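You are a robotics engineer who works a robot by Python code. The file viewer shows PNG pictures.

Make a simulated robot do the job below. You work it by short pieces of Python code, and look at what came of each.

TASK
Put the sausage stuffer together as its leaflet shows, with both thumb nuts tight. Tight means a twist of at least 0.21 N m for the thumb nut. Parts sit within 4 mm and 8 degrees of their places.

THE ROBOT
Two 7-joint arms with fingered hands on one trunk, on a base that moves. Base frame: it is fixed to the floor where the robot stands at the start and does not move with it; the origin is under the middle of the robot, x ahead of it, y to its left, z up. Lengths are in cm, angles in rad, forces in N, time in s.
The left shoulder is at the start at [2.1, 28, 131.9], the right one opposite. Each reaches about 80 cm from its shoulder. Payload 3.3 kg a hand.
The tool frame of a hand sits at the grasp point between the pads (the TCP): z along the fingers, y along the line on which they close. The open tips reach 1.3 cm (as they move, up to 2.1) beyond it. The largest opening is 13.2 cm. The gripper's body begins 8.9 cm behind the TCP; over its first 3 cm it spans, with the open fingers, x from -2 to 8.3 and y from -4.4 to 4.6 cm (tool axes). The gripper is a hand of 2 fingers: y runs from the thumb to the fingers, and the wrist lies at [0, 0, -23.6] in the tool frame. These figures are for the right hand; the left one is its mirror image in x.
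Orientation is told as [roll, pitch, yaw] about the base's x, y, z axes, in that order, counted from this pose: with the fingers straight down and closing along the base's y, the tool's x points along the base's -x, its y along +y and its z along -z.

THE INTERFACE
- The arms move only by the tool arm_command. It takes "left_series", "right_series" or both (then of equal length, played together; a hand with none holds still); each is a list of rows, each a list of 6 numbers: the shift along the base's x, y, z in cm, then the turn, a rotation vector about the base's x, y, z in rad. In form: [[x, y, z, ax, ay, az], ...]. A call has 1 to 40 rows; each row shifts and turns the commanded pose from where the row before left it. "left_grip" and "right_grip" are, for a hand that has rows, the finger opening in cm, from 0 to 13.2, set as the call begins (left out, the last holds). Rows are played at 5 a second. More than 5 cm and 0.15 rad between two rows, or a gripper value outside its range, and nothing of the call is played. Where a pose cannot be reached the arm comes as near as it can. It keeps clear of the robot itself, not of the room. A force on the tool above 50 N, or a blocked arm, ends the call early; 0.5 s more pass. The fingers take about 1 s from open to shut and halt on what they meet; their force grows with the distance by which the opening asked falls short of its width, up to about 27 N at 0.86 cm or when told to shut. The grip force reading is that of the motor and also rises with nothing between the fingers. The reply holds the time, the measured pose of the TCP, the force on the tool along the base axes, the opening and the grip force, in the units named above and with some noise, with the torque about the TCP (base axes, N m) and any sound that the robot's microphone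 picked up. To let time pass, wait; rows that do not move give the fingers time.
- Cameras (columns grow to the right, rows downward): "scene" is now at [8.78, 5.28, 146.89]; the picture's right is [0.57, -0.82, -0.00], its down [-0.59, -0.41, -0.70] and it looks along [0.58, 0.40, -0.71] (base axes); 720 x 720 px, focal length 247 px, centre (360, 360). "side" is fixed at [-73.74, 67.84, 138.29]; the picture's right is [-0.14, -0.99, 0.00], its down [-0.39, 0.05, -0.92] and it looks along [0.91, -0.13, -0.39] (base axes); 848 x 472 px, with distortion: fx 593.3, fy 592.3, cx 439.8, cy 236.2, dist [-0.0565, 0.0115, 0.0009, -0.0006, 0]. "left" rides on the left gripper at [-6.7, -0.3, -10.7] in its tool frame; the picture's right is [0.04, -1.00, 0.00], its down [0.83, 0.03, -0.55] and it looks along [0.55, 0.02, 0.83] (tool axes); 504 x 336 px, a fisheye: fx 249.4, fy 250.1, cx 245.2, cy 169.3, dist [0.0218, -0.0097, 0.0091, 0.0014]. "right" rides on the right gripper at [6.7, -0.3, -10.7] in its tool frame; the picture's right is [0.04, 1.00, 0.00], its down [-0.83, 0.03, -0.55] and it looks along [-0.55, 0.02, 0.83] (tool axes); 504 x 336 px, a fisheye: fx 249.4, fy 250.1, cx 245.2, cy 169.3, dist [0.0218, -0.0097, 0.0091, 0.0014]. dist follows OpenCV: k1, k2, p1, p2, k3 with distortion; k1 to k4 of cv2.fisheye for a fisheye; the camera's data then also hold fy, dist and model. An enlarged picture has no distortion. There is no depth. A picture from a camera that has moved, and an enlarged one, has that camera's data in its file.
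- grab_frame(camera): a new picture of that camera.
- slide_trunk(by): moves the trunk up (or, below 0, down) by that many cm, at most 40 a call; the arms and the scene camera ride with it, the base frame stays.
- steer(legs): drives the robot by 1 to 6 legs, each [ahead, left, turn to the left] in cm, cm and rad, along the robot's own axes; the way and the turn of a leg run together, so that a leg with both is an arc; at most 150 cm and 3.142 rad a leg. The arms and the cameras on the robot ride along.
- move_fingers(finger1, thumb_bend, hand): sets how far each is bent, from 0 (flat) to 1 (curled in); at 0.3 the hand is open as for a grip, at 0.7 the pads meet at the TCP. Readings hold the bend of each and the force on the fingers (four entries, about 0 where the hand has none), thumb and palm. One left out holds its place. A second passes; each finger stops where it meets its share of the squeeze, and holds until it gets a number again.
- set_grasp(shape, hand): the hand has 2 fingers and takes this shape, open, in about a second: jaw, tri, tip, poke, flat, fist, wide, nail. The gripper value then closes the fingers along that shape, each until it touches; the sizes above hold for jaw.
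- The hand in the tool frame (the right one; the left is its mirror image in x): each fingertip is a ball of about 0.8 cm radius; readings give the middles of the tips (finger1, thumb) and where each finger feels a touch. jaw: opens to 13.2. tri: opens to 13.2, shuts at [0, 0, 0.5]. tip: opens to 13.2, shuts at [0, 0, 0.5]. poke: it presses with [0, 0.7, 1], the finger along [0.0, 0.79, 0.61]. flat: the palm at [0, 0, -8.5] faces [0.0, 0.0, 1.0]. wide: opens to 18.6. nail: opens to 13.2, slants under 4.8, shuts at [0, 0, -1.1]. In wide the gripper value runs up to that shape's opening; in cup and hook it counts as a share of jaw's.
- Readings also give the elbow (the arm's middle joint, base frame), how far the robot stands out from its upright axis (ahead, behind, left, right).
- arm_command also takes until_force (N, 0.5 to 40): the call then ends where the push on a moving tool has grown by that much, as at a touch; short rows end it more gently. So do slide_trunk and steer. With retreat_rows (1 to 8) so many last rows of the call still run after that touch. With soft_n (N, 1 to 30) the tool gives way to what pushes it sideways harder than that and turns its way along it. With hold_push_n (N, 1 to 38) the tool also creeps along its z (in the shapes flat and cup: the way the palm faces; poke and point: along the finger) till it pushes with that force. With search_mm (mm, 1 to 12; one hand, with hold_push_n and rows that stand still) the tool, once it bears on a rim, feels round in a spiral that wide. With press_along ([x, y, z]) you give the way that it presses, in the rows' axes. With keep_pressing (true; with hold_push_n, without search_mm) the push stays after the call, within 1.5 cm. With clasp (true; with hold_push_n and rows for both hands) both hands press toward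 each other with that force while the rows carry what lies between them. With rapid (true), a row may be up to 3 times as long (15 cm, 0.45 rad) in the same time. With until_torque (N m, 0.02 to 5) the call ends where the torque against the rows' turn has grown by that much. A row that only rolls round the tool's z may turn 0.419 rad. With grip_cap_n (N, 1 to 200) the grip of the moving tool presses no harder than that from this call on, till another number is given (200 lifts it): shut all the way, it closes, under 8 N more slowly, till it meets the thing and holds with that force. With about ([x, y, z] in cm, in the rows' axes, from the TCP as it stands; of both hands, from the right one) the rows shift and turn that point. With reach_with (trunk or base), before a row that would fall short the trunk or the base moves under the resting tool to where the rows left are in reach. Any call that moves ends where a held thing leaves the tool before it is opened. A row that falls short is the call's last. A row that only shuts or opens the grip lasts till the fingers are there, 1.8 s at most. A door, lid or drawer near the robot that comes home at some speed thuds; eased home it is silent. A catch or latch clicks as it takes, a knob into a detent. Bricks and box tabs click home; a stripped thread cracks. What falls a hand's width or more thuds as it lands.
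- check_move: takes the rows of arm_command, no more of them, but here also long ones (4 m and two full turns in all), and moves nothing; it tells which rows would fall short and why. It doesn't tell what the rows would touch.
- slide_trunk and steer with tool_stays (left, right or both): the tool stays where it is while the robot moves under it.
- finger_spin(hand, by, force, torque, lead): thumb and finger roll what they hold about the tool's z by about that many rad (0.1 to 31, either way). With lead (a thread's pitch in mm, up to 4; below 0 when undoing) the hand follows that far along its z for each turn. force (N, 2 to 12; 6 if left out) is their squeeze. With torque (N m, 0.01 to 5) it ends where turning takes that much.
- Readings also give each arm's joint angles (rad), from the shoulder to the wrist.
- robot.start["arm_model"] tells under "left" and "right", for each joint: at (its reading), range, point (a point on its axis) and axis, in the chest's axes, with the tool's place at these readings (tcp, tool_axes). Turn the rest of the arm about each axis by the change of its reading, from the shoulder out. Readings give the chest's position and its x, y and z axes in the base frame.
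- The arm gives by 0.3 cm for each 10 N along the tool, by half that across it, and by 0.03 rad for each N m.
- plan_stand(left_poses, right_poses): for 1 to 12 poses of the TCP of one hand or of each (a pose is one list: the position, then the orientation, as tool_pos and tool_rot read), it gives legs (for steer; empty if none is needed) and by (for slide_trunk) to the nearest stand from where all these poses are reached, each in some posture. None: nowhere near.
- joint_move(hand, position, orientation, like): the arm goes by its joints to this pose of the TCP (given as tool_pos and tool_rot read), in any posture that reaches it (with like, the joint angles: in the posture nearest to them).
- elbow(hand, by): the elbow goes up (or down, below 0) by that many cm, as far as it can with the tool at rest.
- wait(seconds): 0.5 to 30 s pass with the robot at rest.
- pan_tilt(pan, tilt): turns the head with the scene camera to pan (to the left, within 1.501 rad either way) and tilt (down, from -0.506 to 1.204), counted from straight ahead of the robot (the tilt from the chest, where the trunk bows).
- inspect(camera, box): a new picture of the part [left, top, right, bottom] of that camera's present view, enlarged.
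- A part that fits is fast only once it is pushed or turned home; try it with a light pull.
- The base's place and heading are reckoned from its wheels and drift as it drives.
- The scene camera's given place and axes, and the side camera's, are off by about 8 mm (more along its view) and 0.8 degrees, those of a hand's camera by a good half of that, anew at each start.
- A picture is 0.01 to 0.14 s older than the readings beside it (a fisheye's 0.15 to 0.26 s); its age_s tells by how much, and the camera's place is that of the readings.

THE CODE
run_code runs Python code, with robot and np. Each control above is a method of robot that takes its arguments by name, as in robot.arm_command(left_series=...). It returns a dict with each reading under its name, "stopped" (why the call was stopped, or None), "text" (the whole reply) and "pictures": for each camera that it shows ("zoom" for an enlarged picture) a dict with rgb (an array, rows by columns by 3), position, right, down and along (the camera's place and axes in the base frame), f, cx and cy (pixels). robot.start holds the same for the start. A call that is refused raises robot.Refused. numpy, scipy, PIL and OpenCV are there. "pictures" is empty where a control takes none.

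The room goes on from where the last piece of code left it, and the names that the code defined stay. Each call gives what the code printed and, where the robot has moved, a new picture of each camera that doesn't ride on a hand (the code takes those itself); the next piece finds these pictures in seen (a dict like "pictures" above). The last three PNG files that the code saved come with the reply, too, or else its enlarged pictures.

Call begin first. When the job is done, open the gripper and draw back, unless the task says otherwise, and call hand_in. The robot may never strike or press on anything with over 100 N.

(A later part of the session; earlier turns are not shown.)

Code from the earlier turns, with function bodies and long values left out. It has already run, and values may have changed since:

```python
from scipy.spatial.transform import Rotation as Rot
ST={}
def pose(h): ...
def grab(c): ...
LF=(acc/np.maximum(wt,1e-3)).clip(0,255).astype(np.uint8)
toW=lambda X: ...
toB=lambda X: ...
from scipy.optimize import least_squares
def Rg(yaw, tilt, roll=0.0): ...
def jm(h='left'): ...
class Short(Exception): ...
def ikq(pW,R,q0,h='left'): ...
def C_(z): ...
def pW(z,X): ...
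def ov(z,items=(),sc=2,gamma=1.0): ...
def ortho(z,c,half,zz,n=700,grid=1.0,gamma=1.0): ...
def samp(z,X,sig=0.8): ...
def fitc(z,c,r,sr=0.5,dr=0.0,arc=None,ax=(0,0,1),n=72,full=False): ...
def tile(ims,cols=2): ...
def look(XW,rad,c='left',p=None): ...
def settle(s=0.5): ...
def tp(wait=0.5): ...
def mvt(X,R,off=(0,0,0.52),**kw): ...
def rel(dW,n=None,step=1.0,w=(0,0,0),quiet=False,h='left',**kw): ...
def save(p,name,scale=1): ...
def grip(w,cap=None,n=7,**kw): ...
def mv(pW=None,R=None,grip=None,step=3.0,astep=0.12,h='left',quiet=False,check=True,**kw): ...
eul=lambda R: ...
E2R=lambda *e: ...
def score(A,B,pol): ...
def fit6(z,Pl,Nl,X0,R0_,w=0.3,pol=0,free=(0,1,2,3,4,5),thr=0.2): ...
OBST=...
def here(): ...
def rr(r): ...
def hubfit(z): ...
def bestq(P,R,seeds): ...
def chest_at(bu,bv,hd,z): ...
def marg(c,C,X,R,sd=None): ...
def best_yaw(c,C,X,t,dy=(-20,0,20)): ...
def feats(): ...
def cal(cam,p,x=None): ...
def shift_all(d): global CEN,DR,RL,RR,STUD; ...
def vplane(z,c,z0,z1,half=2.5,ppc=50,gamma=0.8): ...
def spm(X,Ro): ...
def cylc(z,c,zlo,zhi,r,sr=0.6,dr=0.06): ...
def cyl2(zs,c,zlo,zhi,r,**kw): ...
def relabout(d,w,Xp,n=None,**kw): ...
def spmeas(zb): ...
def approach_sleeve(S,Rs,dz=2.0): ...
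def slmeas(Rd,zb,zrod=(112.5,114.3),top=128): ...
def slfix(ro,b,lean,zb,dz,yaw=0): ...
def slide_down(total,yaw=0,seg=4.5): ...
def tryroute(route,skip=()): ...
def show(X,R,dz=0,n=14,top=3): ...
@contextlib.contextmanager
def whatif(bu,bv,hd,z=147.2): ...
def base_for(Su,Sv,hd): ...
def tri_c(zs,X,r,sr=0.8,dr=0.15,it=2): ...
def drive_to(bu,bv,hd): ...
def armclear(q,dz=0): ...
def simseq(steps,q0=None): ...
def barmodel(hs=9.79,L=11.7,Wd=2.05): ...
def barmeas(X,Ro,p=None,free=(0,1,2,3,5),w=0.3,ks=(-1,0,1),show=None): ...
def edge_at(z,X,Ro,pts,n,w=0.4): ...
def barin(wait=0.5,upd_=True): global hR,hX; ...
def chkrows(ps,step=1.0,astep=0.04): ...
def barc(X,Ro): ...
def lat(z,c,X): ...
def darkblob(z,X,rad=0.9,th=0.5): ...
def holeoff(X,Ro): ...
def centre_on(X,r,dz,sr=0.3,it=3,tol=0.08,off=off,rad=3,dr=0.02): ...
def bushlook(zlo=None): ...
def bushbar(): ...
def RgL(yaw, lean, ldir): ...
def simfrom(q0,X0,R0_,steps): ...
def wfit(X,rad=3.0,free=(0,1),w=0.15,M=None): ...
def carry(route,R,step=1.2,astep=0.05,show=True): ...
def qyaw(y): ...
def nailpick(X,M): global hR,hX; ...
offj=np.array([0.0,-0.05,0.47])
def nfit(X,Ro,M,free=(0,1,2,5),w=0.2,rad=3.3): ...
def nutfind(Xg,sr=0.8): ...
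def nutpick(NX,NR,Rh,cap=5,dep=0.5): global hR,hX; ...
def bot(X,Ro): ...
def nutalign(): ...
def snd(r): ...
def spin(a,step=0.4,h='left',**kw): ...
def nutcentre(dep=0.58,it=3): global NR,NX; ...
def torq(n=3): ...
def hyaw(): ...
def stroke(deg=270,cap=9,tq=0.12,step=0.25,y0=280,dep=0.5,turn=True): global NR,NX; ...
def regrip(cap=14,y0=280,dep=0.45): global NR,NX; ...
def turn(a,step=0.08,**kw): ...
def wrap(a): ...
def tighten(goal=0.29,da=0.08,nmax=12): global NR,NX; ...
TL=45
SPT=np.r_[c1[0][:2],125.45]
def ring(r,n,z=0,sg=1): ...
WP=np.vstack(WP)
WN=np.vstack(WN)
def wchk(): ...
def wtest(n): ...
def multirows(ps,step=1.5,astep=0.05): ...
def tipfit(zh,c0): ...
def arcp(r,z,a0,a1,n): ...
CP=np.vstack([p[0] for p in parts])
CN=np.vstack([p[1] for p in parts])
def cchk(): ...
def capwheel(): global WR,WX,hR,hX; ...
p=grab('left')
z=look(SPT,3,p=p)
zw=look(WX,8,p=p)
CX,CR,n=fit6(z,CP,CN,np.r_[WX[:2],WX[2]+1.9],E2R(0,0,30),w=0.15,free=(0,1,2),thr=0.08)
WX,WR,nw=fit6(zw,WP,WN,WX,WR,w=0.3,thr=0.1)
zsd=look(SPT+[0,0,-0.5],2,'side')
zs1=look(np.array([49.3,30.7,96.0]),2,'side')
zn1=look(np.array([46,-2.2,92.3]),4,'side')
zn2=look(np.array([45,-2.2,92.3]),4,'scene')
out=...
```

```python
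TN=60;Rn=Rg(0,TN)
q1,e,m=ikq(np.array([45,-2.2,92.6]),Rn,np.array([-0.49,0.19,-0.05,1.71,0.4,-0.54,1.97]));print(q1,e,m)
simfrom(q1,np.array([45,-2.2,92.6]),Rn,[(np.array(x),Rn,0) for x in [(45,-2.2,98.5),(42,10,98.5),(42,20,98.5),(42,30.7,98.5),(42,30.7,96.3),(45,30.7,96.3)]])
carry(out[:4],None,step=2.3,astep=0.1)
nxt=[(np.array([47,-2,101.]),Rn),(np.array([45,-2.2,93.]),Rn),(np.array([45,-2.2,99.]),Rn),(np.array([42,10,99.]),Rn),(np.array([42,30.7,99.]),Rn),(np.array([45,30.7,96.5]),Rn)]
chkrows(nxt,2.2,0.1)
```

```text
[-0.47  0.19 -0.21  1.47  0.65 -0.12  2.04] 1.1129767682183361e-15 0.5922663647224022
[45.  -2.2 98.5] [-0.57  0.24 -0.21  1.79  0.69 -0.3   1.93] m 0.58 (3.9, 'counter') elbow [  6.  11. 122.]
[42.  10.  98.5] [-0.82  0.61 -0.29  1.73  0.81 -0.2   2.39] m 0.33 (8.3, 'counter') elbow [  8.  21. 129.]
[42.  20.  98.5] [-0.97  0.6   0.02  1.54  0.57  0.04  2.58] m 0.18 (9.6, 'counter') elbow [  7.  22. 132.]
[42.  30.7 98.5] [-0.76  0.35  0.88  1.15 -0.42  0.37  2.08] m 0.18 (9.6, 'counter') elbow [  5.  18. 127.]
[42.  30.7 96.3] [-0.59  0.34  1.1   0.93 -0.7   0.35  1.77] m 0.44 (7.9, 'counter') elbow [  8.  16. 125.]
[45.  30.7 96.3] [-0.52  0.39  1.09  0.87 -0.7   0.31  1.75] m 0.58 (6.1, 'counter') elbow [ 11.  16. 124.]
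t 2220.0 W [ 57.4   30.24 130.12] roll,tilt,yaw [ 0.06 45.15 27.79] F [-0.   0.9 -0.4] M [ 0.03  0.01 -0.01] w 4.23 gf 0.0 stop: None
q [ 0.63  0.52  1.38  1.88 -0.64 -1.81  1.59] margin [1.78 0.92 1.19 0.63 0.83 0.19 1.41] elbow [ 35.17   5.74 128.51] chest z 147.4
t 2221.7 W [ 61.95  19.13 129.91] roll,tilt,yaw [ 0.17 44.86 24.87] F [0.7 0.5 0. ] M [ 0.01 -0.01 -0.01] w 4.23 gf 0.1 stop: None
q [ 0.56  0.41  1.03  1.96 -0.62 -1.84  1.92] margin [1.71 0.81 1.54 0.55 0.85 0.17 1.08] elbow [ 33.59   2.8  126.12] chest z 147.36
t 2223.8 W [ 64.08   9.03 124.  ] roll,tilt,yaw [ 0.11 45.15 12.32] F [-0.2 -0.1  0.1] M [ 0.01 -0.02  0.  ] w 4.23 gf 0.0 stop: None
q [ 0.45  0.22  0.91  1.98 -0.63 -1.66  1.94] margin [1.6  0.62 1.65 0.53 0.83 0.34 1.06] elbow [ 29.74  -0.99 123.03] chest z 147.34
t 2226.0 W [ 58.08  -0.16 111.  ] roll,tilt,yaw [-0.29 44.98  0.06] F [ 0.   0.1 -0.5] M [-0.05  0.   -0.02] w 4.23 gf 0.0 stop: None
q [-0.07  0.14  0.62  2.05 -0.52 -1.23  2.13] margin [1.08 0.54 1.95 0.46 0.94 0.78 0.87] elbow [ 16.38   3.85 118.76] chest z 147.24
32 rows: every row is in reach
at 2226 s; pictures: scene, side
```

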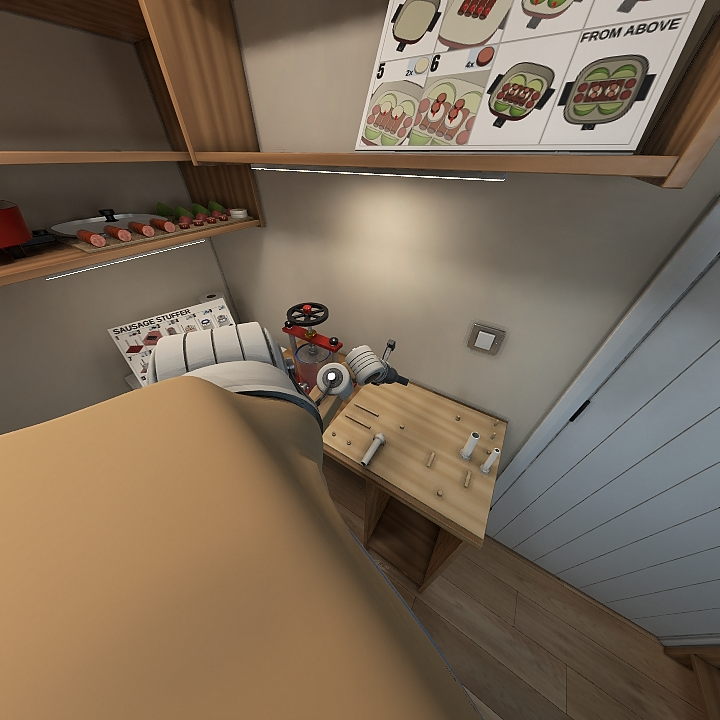

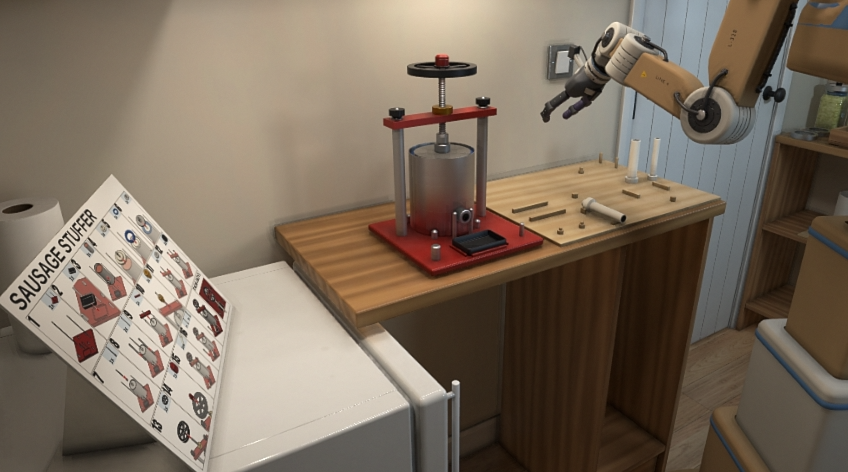

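```python
mv(np.array([52,-2.2,99.]),Rg(0,50),step=2,astep=0.06);P,R=tp(0.5);zN1=look(np.array([45,-2.2,92.3]),7.5)
mv(np.array([46,-2.2,98.]),Rn,step=1.5,astep=0.06);P,R=tp(0.5);zN2=look(np.array([45,-2.2,92.3]),7.5)
grip(2.4,n=4)
carry([np.array([42,10,99.5]),np.array([41,30.7,99.5])],Rn,step=1.8)
P,R=tp(0.5);zS1=look(np.array([49.3,30.7,96.0]),3)
mv(np.array([44,30.7,96.4]),Rn,step=0.7,until_force=3);jm()
P,R=tp(0.5);zS2=look(np.array([49.3,30.7,96.0]),3);zS3=look(np.array([47,30.7,96.0]),4,'side')
save(tile([ortho(zN1,[44.5,-2.2],7,92.3,n=900),ortho(zN2,[44.5,-2.2],7,92.3,n=900)]),'a.png');save(tile([ov(zS1,[],sc=1.5,gamma=0.7),ov(zS2,[],sc=1.5,gamma=0.7)]),'b.png');save(ov(zS3,[],sc=1.5,gamma=0.7),'c.png')
```

```text
t 2228.4 W [51.91 -2.01 99.16] roll,tilt,yaw [ 0.4  49.85 -0.57] F [-0.1 -0.1  0.7] M [ 0.01 -0.02  0.03] w 4.23 gf 0.0 stop: None
t 2230.4 W [46.05 -2.43 97.8 ] roll,tilt,yaw [-0.63 60.16  0.57] F [ 0.2  1.  -0.6] M [-0.01  0.   -0.01] w 4.23 gf 0.0 stop: None
t 2232.2 W [46.07 -2.42 97.78] roll,tilt,yaw [-0.69 60.1   0.63] F [0.2 0.8 0.4] M [-0.04 -0.01  0.03] w 2.42 gf 0.1 stop: None
  fingers [0.0, 0.0, 0.1, 0.0, 0.1, 0.0] [[-0.06, 2.02, 0.48], [0.01, -2.03, 0.51]]
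t 2234.2 W [42.15 10.13 99.49] roll,tilt,yaw [-0.   59.76  0.  ] F [-0.3  0.5  0.1] M [-0.01 -0.02 -0.05] w 2.42 gf 0.0 stop: None
q [-0.87  0.22  0.23  1.83  0.29 -0.11  2.11] margin [0.28 0.62 2.34 0.68 1.18 1.89 0.89] elbow [  0.11  15.12 126.7 ] chest z 147.26
t 2237.1 W [40.97 30.91 99.44] roll,tilt,yaw [ 0.29 60.33 -0.29] F [-0.2  0.4  0.5] M [ 0.01 -0.02  0.  ] w 2.42 gf 0.0 stop: None
q [-0.97  0.48  0.5   1.25  0.09  0.41  2.48] margin [0.18 0.88 2.06 1.22 1.37 1.6  0.52] elbow [  4.6   21.45 130.91] chest z 147.3
t 2240.4 W [44.06 30.42 96.41] roll,tilt,yaw [-0.06 59.76  0.17] F [ 0.   0.8 -0.3] M [-0.03  0.01  0.05] w 2.42 gf 0.1 stop: None
q [-0.79  0.53  0.44  1.06  0.06  0.44  2.45] margin [0.36 0.93 2.12 1.02 1.41 1.57 0.55] elbow [  8.22  20.46 128.72] chest z 147.3
at 2241 s; pictures: scene, side, a.png, b.png, c.png
```

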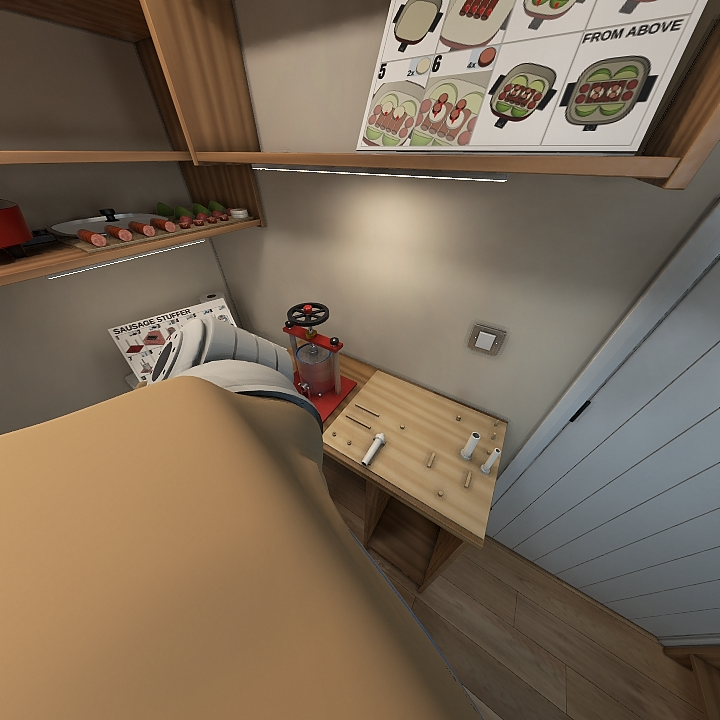

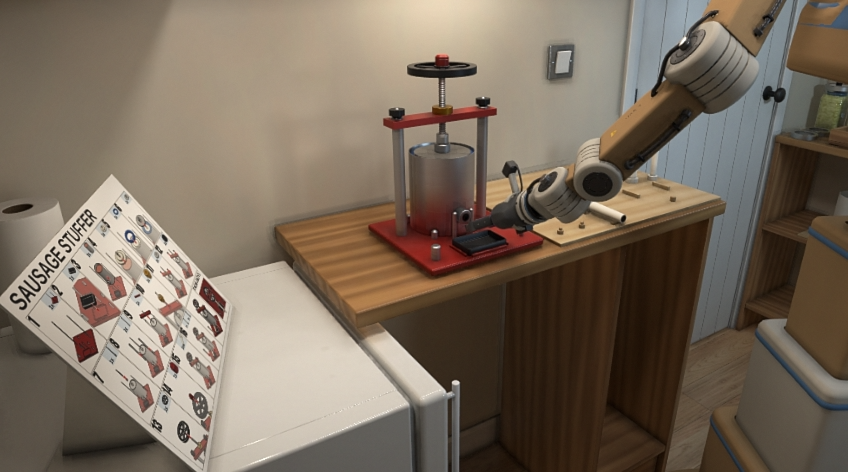

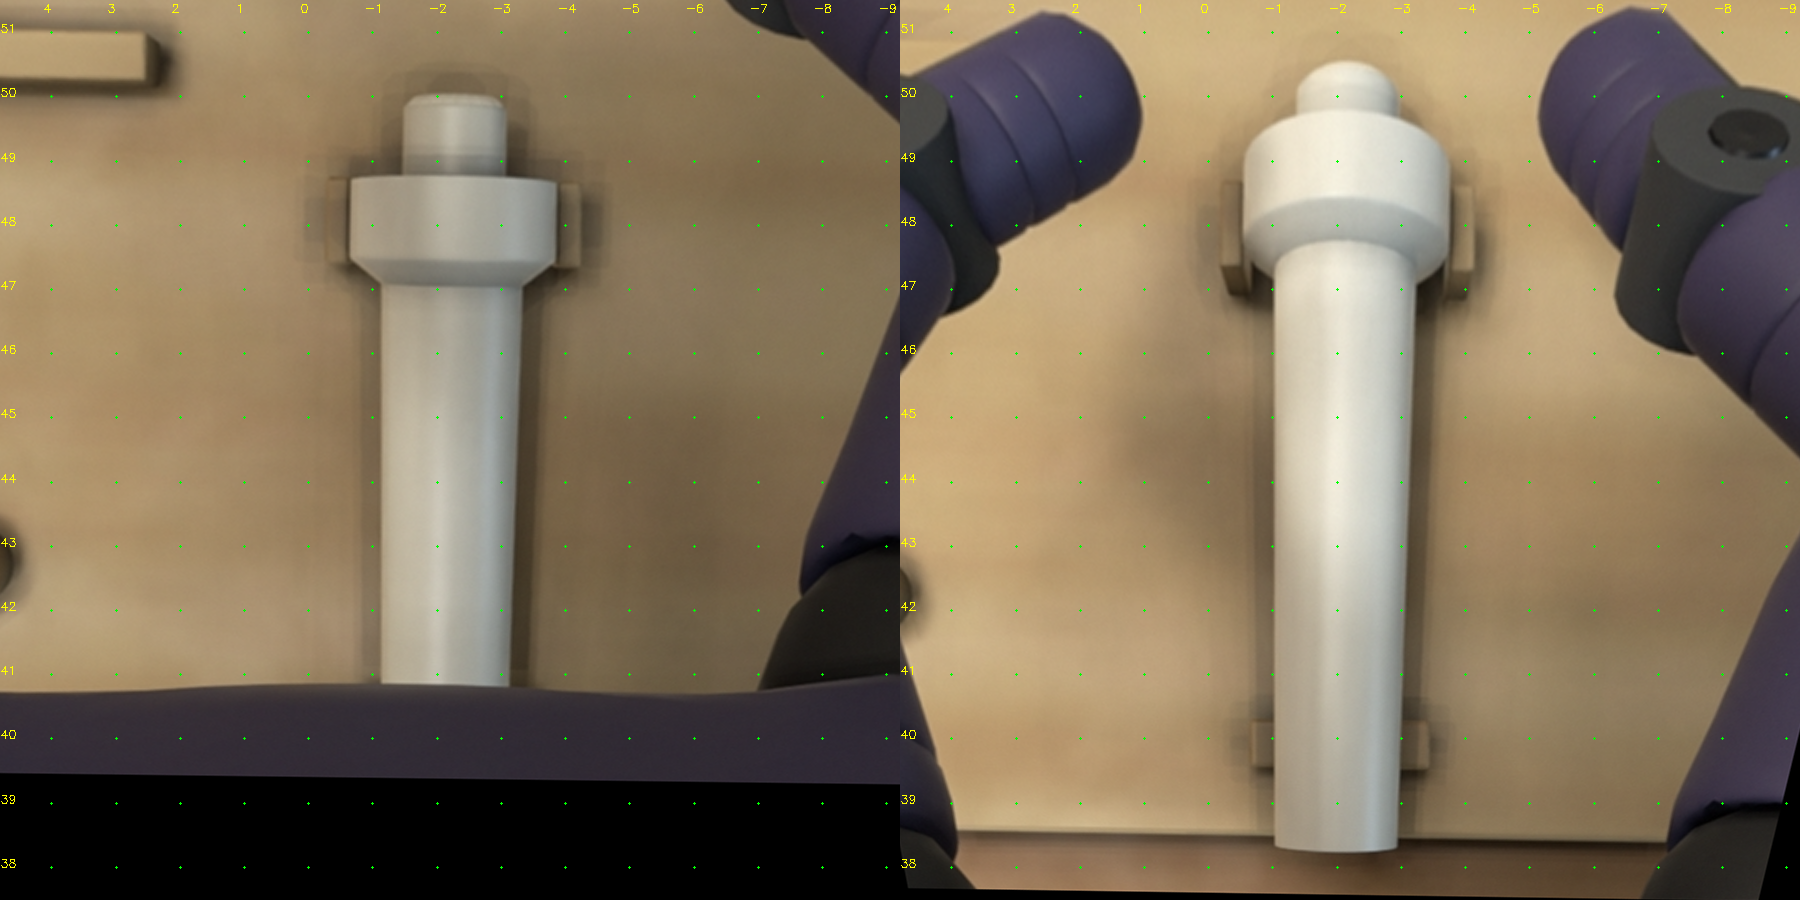

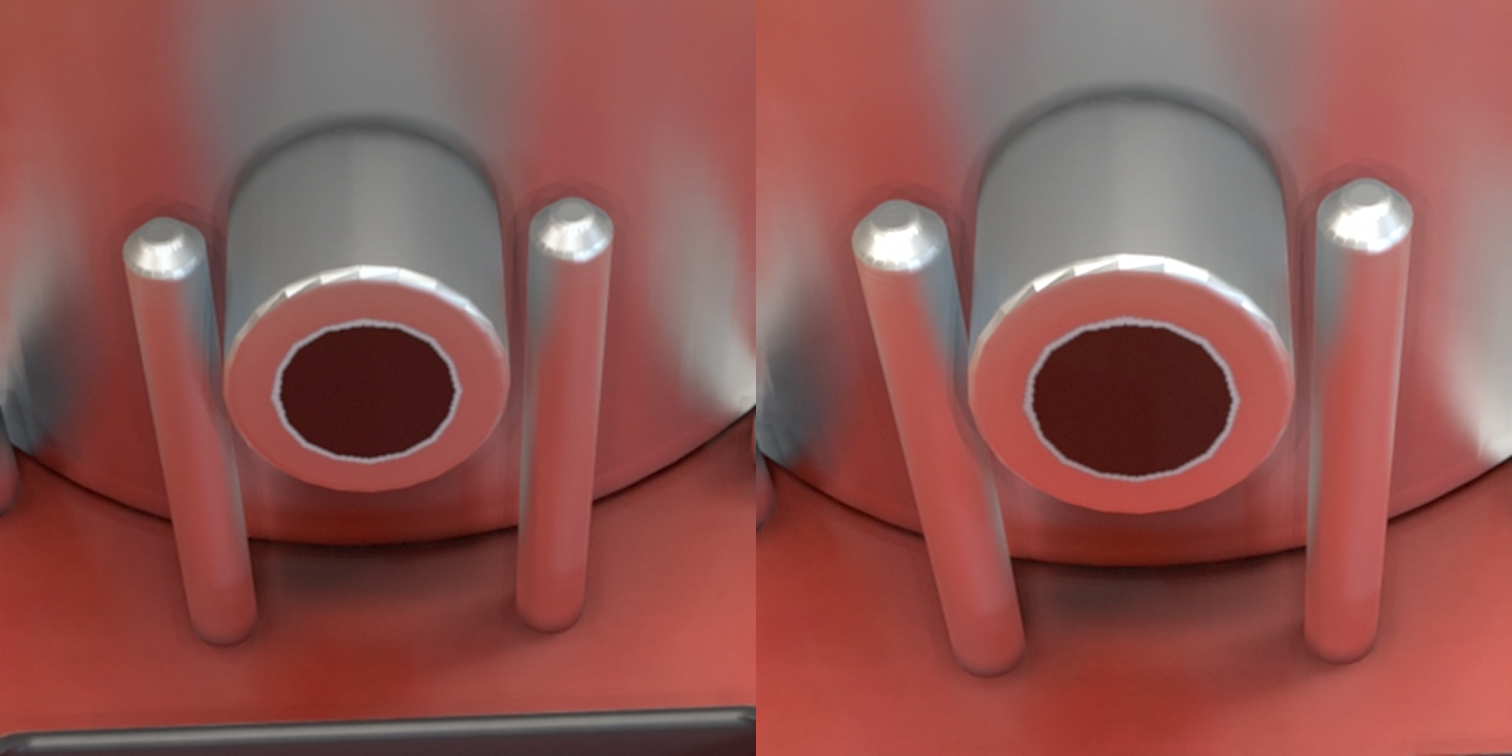

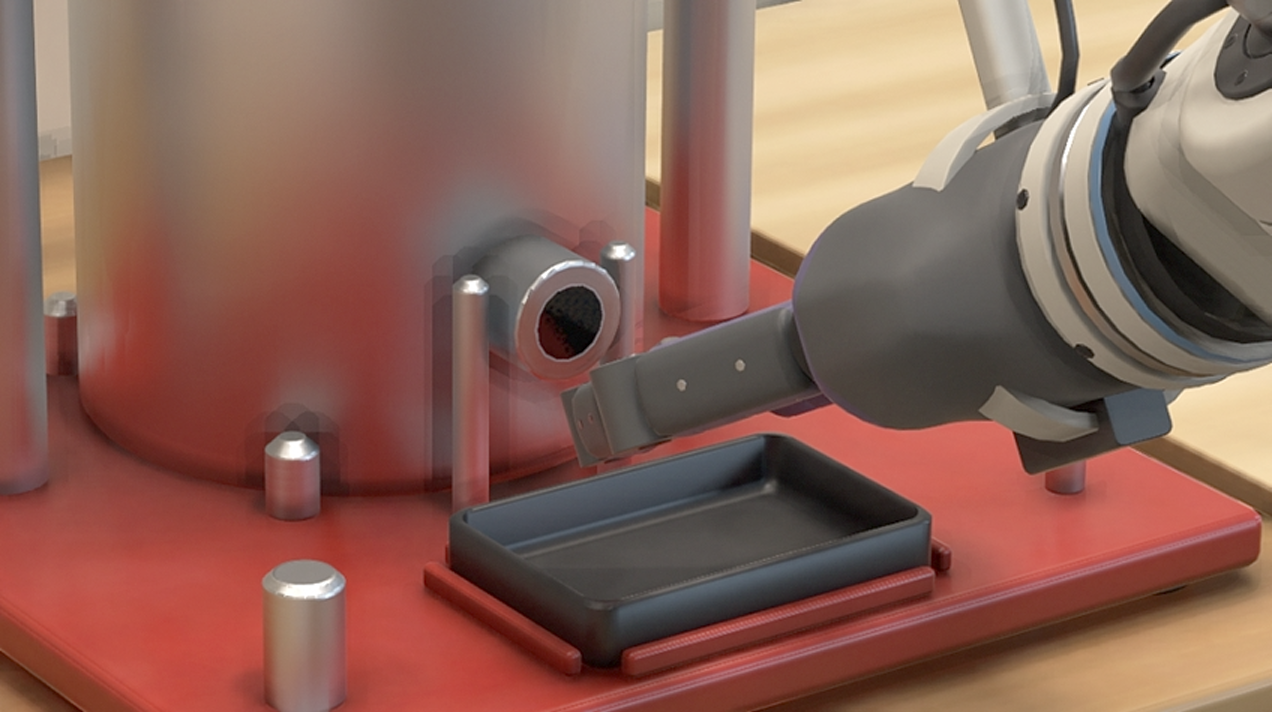

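```python
AXS=np.array([1,0,0.])
for uu in (48.9,49.1,49.3,49.5):
    print(uu,[fitc(z,[uu,30.7,96.0+(49.3-uu)*0.85],0.88,sr=0.5,dr=0.08,ax=AXS) for z in (zS1,zS2)],fitc(zS3,[uu,30.7,96.0],0.88,sr=0.6,dr=0.08,ax=AXS))
```

```text
48.9 [(array([48.9 , 30.8 , 96.54]), 0.817, 70), (array([48.9 , 30.72, 96.44]), 0.813, 66)] (array([48.9 , 31.13, 96.3 ]), 0.836, 72)
49.1 [(array([49.1 , 30.81, 96.35]), 0.828, 69), (array([49.1 , 30.73, 96.25]), 0.828, 64)] (array([49.1 , 30.99, 96.21]), 0.838, 72)
49.3 [(array([49.3 , 30.81, 96.15]), 0.841, 69), (array([49.3 , 30.74, 96.05]), 0.843, 65)] (array([49.3 , 30.85, 96.11]), 0.839, 72)
49.5 [(array([49.5 , 30.82, 95.96]), 0.852, 69), (array([49.5 , 30.75, 95.86]), 0.857, 66)] (array([49.5 , 30.71, 96.02]), 0.841, 72)
at 2241 s; pictures: none, as the robot has not moved
```

```python
MOUTH=np.array([49.35,30.76,96.03])
NOZ=dict(limbs=[(0.25,0.8,0.95,0.8,4),(-1.2,1.595,-0.1,1.595,7),(-10.3,0.953,-2.0,1.095,30)],
         arcs=[(0.0,1.595,70,15),(1.25,0.62,55,7),(-1.3,1.595,60,9),(-1.7,1.10,55,7),(-10.5,0.95,70,9)])
def axpts(z,M,O,a,skip=None):
    C=toW(C_(z)['position']);a=a/np.linalg.norm(a);w=C-O;w=w-a*(w@a);h=np.linalg.norm(w);w/=h;n=np.cross(w,a);Pp=[];Nn=[];Tt=[]
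    for s0,r0,s1,r1,k in M['limbs']:
        for s_,r_ in zip(np.linspace(s0,s1,k),np.linspace(r0,r1,k)):
            if skip and skip[0]<s_<skip[1]: continue
            for sg in (1,-1):
                nn=w*r_/h+sg*n*np.sqrt(1-(r_/h)**2);Pp.append(O+a*s_+nn*r_);Nn.append(nn);Tt.append(a)
    for s_,r_,am,k in M['arcs']:
        for t in np.radians(np.linspace(-am,am,k)):
            rad=w*np.cos(t)+n*np.sin(t);Pp.append(O+a*s_+rad*r_);Nn.append(a);Tt.append(np.cross(a,rad))
    return np.array(Pp),np.array(Nn),np.array(Tt)
def axfit(z,M,O,a,w=0.25,free=(0,1,2,3,4),thr=0.12,skip=None):
    "pose of a body of revolution from one view: O origin, a axis. free: along a, sideways, toward camera, turn in view, turn toward camera"
    O=np.array(O,float);a=np.array(a,float)/np.linalg.norm(a);pix=np.linalg.norm(toB(O)-z['position'])/z['f'];free=list(free)
    for ww in (w,max(3*pix,w/2.5),3*pix):
        X,N,T=axpts(z,M,O,a,skip);C=toW(C_(z)['position']);e=C-O;e-=a*(e@a);e/=np.linalg.norm(e);n=np.cross(e,a)
        s_=np.linspace(-ww,ww,41);Y=X[:,None]+N[:,None]*s_[None,:,None]
        A,ok=samp(z,Y+N[:,None]*pix);B,_=samp(z,Y-N[:,None]*pix);G=score(A,B,0)*ok
        i=G.argmax(1);good=(i>0)&(i<40)&(G.max(1)>thr);E=pW(z,Y[np.arange(len(X)),i])
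        T2=pW(z,X+T*0.05)-pW(z,X);n2=np.c_[T2[:,1],-T2[:,0]];n2/=np.linalg.norm(n2,axis=1)[:,None]
        def un(y):
            x=np.zeros(5);x[free]=y;Rr=Rot.from_rotvec(e*x[3]+n*x[4]).as_matrix();return O+a*x[0]+n*x[1]+e*x[2],Rr
        def f(y):
            o,Rr=un(y);return ((pW(z,o+(X-O)@Rr.T)-E)*n2).sum(1)[good]
        t=least_squares(f,np.zeros(len(free)),loss='cauchy',f_scale=0.7);o,Rr=un(t.x);O=o;a=Rr@a
    return O,a,int((np.abs(t.fun)<1.0).sum()),len(X)
def yp_(a): return np.degrees([np.arctan2(a[1],a[0]),np.arcsin(a[2])]).round(2)
ims=[]
for z in (zN1,zN2):
    O,a,n,N=axfit(z,NOZ,[48.73,-2.22,92.3],[1,-0.019,0]);print(O,yp_(a),n,N);ims.append(ov(z,[axpts(z,NOZ,O,a)[0]],sc=1.8))
save(tile(ims),'a.png');NO,NA=O,a
mv(np.array([41,30.7,99.5]),Rn,step=1.0);carry([np.array([42,10,99.5]),np.array([45,-2.2,98.])],Rn,step=2)
grip(3.9,n=4)
```

```text
[48.71 -2.26 92.35] [-1.    1.28] 86 129
[48.85 -2.16 92.36] [-0.98 -0.18] 110 129
t 2242.4 W [40.92 30.61 99.56] roll,tilt,yaw [-0.29 60.28  0.29] F [-0.2 -0.1 -0.4] M [-0.01  0.02 -0.02] w 2.42 gf 0.0 stop: None
t 2245.5 W [42.03 10.14 99.2 ] roll,tilt,yaw [ 0.57 60.1  -0.52] F [ 0.2 -0.2  0.1] M [ 0.01 -0.03  0.  ] w 2.42 gf 0.0 stop: None
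q [-0.86  0.23  0.21  1.82  0.31 -0.1   2.11] margin [0.29 0.63 2.35 0.7  1.16 1.9  0.89] elbow [  0.26  15.18 127.14] chest z 147.39
t 2247.4 W [44.93 -2.25 98.31] roll,tilt,yaw [-0.4  59.99  0.46] F [-0.5  0.1  0.5] M [ 0.02 -0.02 -0.02] w 2.42 gf 0.1 stop: None
q [-0.59  0.03  0.04  1.81  0.44 -0.24  1.8 ] margin [0.56 0.43 2.53 0.7  1.02 1.77 1.21] elbow [  2.24   6.95 121.82] chest z 147.27
t 2248.5 W [44.97 -2.22 98.31] roll,tilt,yaw [-0.46 59.76  0.4 ] F [ 0.1 -0.2  0.3] M [ 0.03 -0.03  0.01] w 3.86 gf 0.1 stop: None
  fingers [0.0, 0.1, 0.0, 0.1, 0.0, 0.0] [[0.05, 2.74, 0.51], [-0.01, -2.81, 0.5]]
at 2249 s; pictures: scene, side, a.png
```

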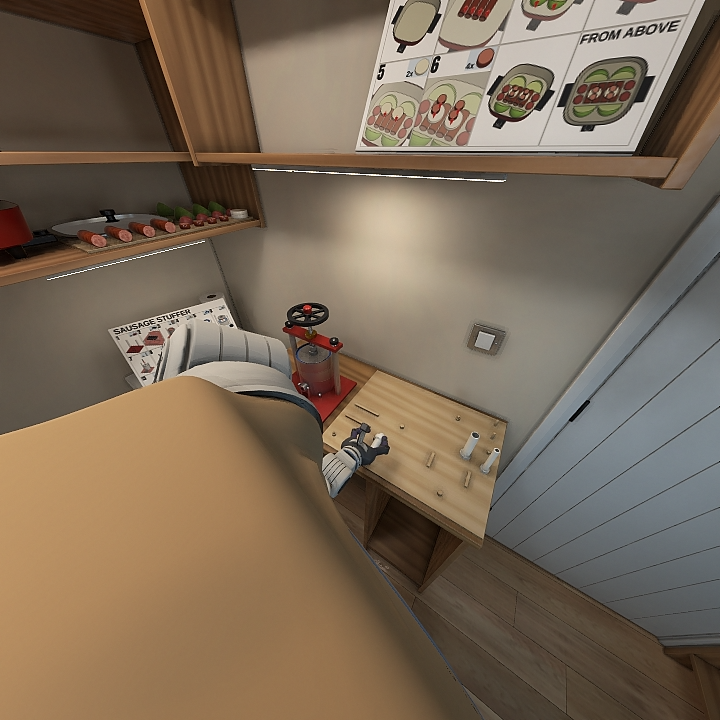

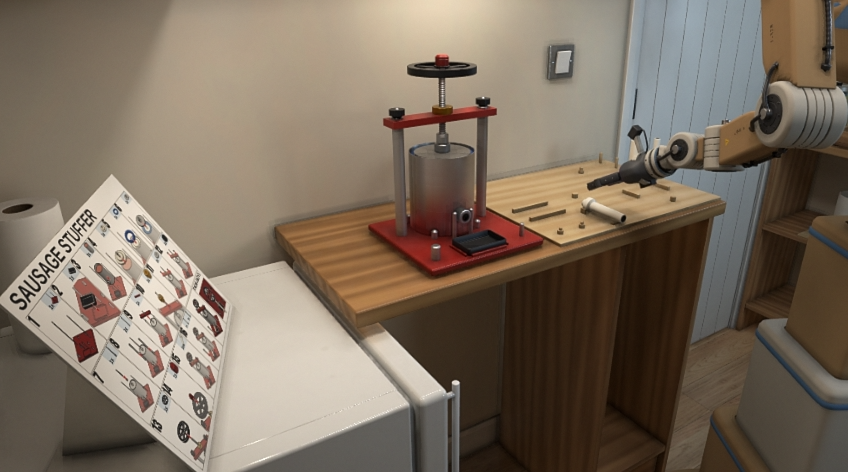

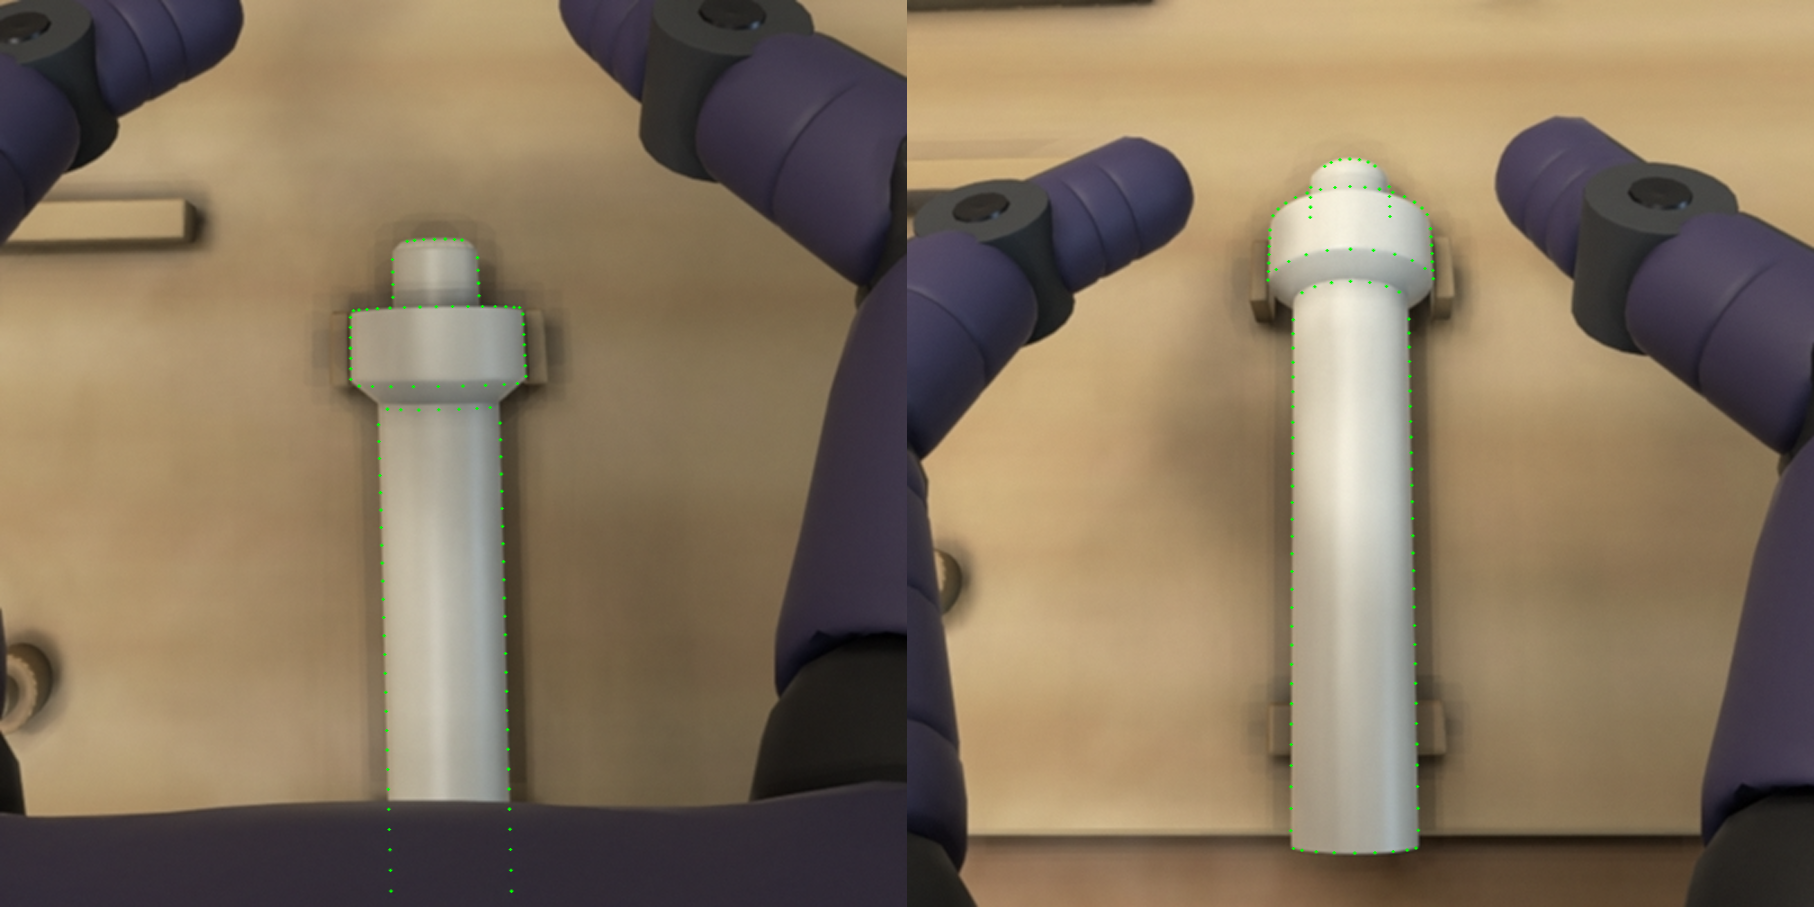

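```python
SG=-3.6;Rn=Rg(-1.0,TN)
G=NO+NA*SG;G[2]=92.28
mvt(G+[0,0,2.5],Rn,off=offj,step=0.8,astep=0.03,until_force=3)
def nlook(O,a,skip=None,w=0.25,free=(0,1,2,3,4)):
    P,R=tp(0.5);z=look(O-a*4.3,7.0);O,a,n,N=axfit(z,NOZ,O,a,w=w,skip=skip,free=free);return z,O,a,n,P,R
z,NO,NA,n,P,R=nlook(NO,NA);print(NO,yp_(NA),n,P+R@offj)
r=rel(NO+NA*SG-[0,0,0.05]-(P+R@offj),step=0.3,until_force=2.5)
for i in range(3):
    z,NO,NA,n,P,R=nlook(NO,NA);d=NO+NA*SG-[0,0,0.05]-(P+R@offj);print(NO,yp_(NA),n,'d',d)
    if np.abs(d).max()<0.08 or i==2: break
    rel(d,step=0.2,until_force=2.5,quiet=True)
save(ov(z,[axpts(z,NOZ,NO,NA)[0]],sc=1.8),'a.png');save(look(G,5,'side'),'b.png',1.5)
```

```text
t 2250.2 W [44.75 -1.87 94.84] roll,tilt,yaw [-0.11 59.93 -0.92] F [ 1.2 -0.2 -0.9] M [ 0.01 -0.01  0.01] w 3.86 gf 0.0 stop: None
[48.68 -2.34 92.34] [-0.97  0.27] 106 [45.1  -2.11 94.63]
t 2252.8 W [44.77 -2.14 92.52] roll,tilt,yaw [-0.06 59.93 -0.74] F [-0.2 -0.5 -1.4] M [ 0.02 -0.02  0.02] w 3.86 gf 0.0 stop: None
[48.78 -2.4  92.35] [-1.   0.5] 110 d [-0.03 -0.07  0.05]
at 2253 s; pictures: scene, side, a.png, b.png
```

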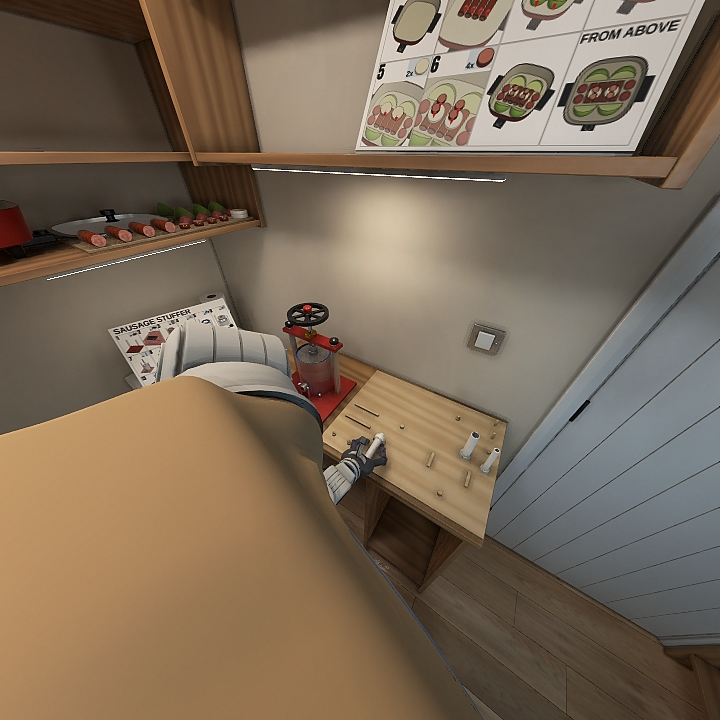

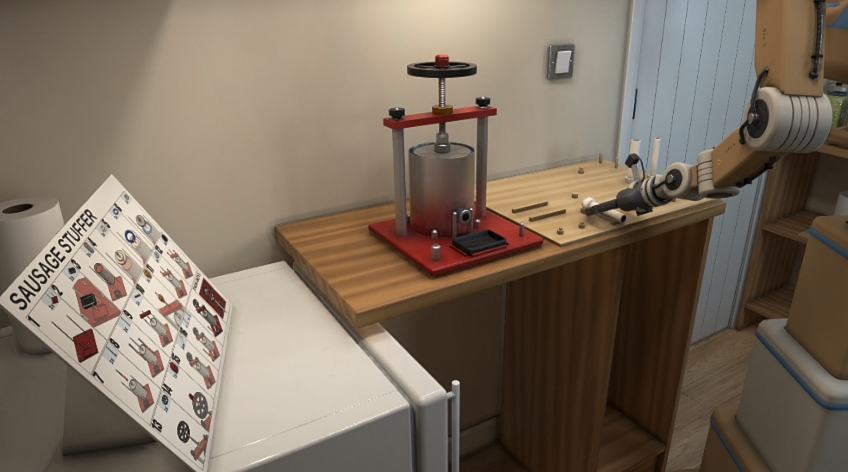

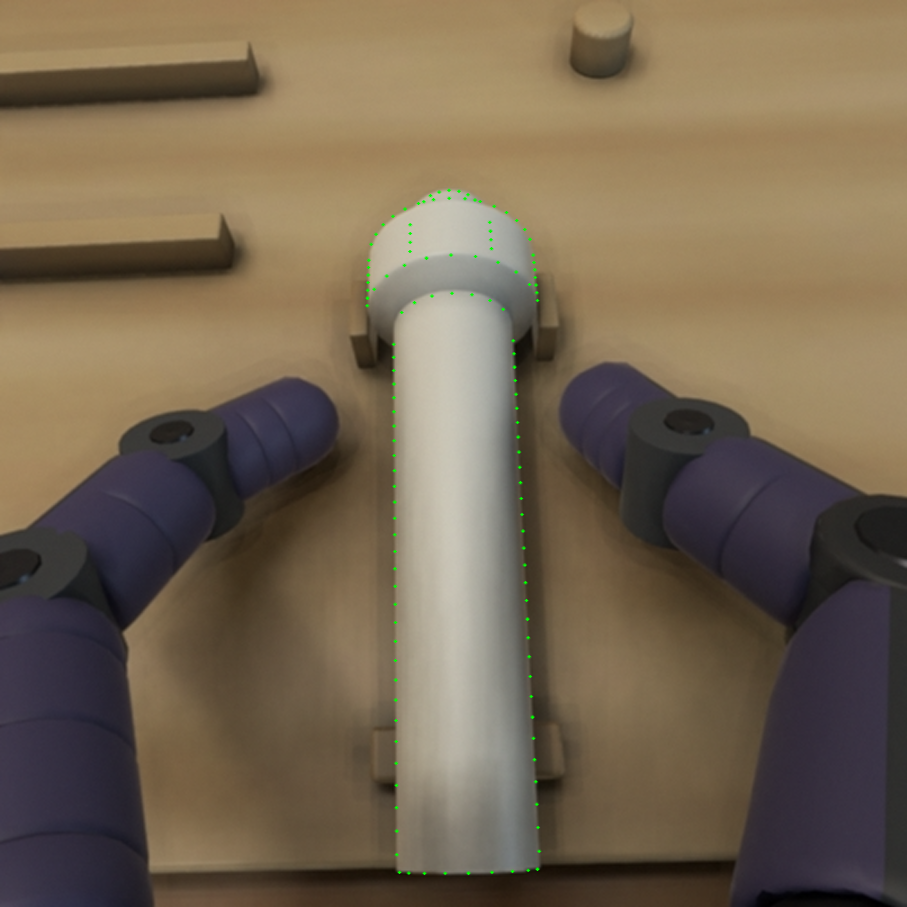

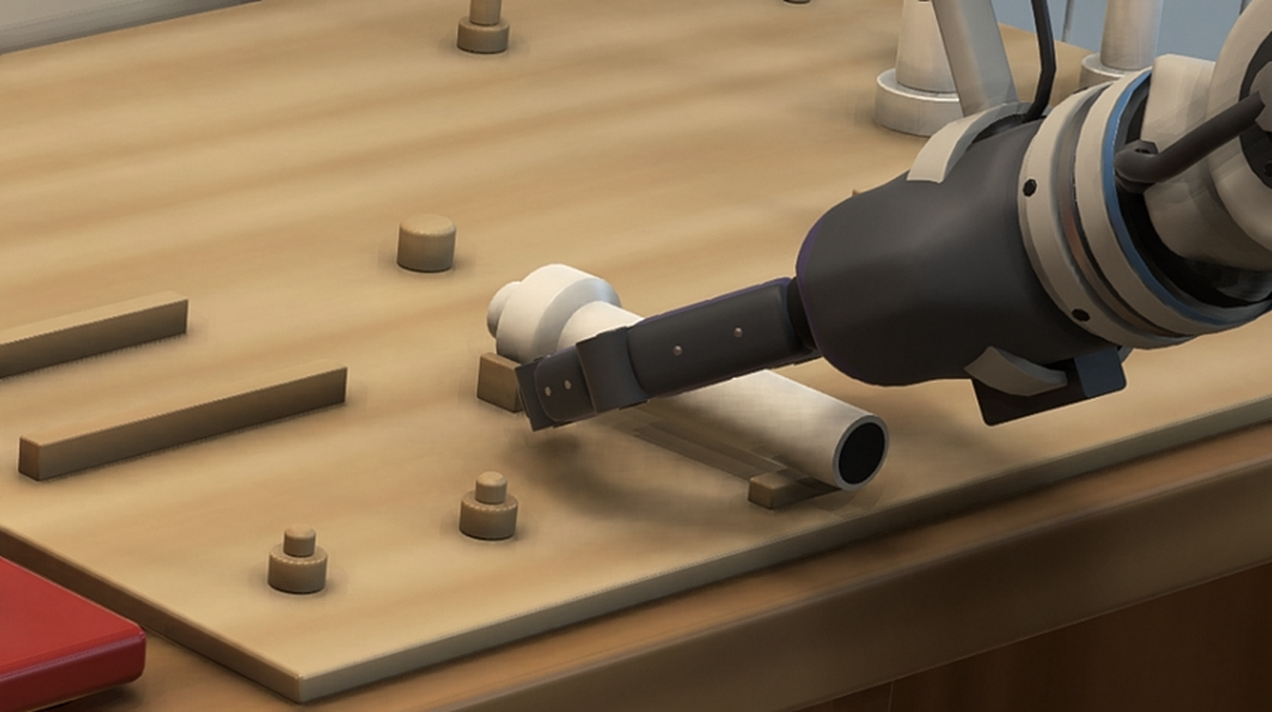

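```python
NOZ['limbs']=NOZ['limbs'][1:]
rel([0,-0.06,0],n=1,quiet=True)
r=grip(0.0,cap=5,n=9);print(r['left_touch'])
SK=(-4.4,-2.7)
z,NO,NA,n,P,R=nlook(NO,NA,skip=SK);hO=R.T@(NO-P);hA=R.T@NA;print(NO,yp_(NA),n,hO,hA)
def nchk(w=0.2):
    global hO,hA,NO,NA
    P,R=tp(0.5);O=P+R@hO;a=R@hA;z=look(O-a*4.3,7.0);NO,NA,n,N=axfit(z,NOZ,O,a,w=w,skip=SK);hO=R.T@(NO-P);hA=R.T@NA
    g=hO+hA*SG
    print(ST['t'],'noz',NO,yp_(NA),n,'grip pt in hand',g,'hA',hA.round(3),ST['left_finger forces'][0],ST['left_finger forces'][4],'F',toW(ST['left_ft_force']).round(1));return z
r=rel([0,0,0.6],step=0.1);z=nchk()
settle(3);z=nchk()
for k in range(4):
    for sg in (1,-1):
        r=rel(np.array([1.5,0,0.5])*sg,n=2,quiet=True)
        if r['stopped']: raise Short(r['stopped'])
    if k%2: z=nchk()
save(ov(z,[axpts(z,NOZ,NO,NA,SK)[0]],sc=1.8),'a.png');save(look(NO-NA*4,5,'side'),'b.png',1.5)
```

```text
t 2256.5 W [44.66 -2.2  92.57] roll,tilt,yaw [-0.06 59.93 -0.74] F [-0.5  0.3  0.4] M [-0.03  0.01 -0.01] w 1.76 gf 5.2 stop: None
  fingers [4.6, 0.0, 0.0, 0.0, 4.6, 0.0] [[-0.01, 1.81, 0.43], [0.01, -1.53, 0.48]]
[[-0.01, 1.16, 0.48], [-0.04, -0.91, 0.53]]
[48.67 -2.27 92.15] [-1.52 -1.04] 50 [-1.9   0.05  3.57] [-0.49 -0.01  0.87]
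t 2258.5 W [44.76 -2.49 93.12] roll,tilt,yaw [-0.06 59.93 -0.74] F [-0.2 -0.2  0.5] M [-0.04 -0.01  0.05] w 1.76 gf 5.1 stop: None
2259.0 noz [48.88 -2.34 92.98] [-2.98  0.82] 92 grip pt in hand [-0.12  0.16  0.45] hA [-0.52 -0.04  0.86] 4.6 4.4 F [-0.8 -0.3 -0.4]
2262.5 noz [48.88 -2.34 92.98] [-2.88  0.83] 88 grip pt in hand [-0.12  0.15  0.45] hA [-0.52 -0.04  0.86] 4.7 4.6 F [ 0.3 -0.  -0.3]
2266.6 noz [48.83 -2.23 93.06] [-2.87  1.12] 89 grip pt in hand [-0.12  0.15  0.44] hA [-0.51 -0.04  0.86] 4.6 4.6 F [0.3 0.2 0.4]
2270.5 noz [48.9 -2.4 93. ] [-2.97  1.19] 91 grip pt in hand [-0.12  0.15  0.44] hA [-0.52 -0.04  0.86] 4.6 4.6 F [0.5 0.2 0. ]
at 2270 s; pictures: scene, side, a.png, b.png
```

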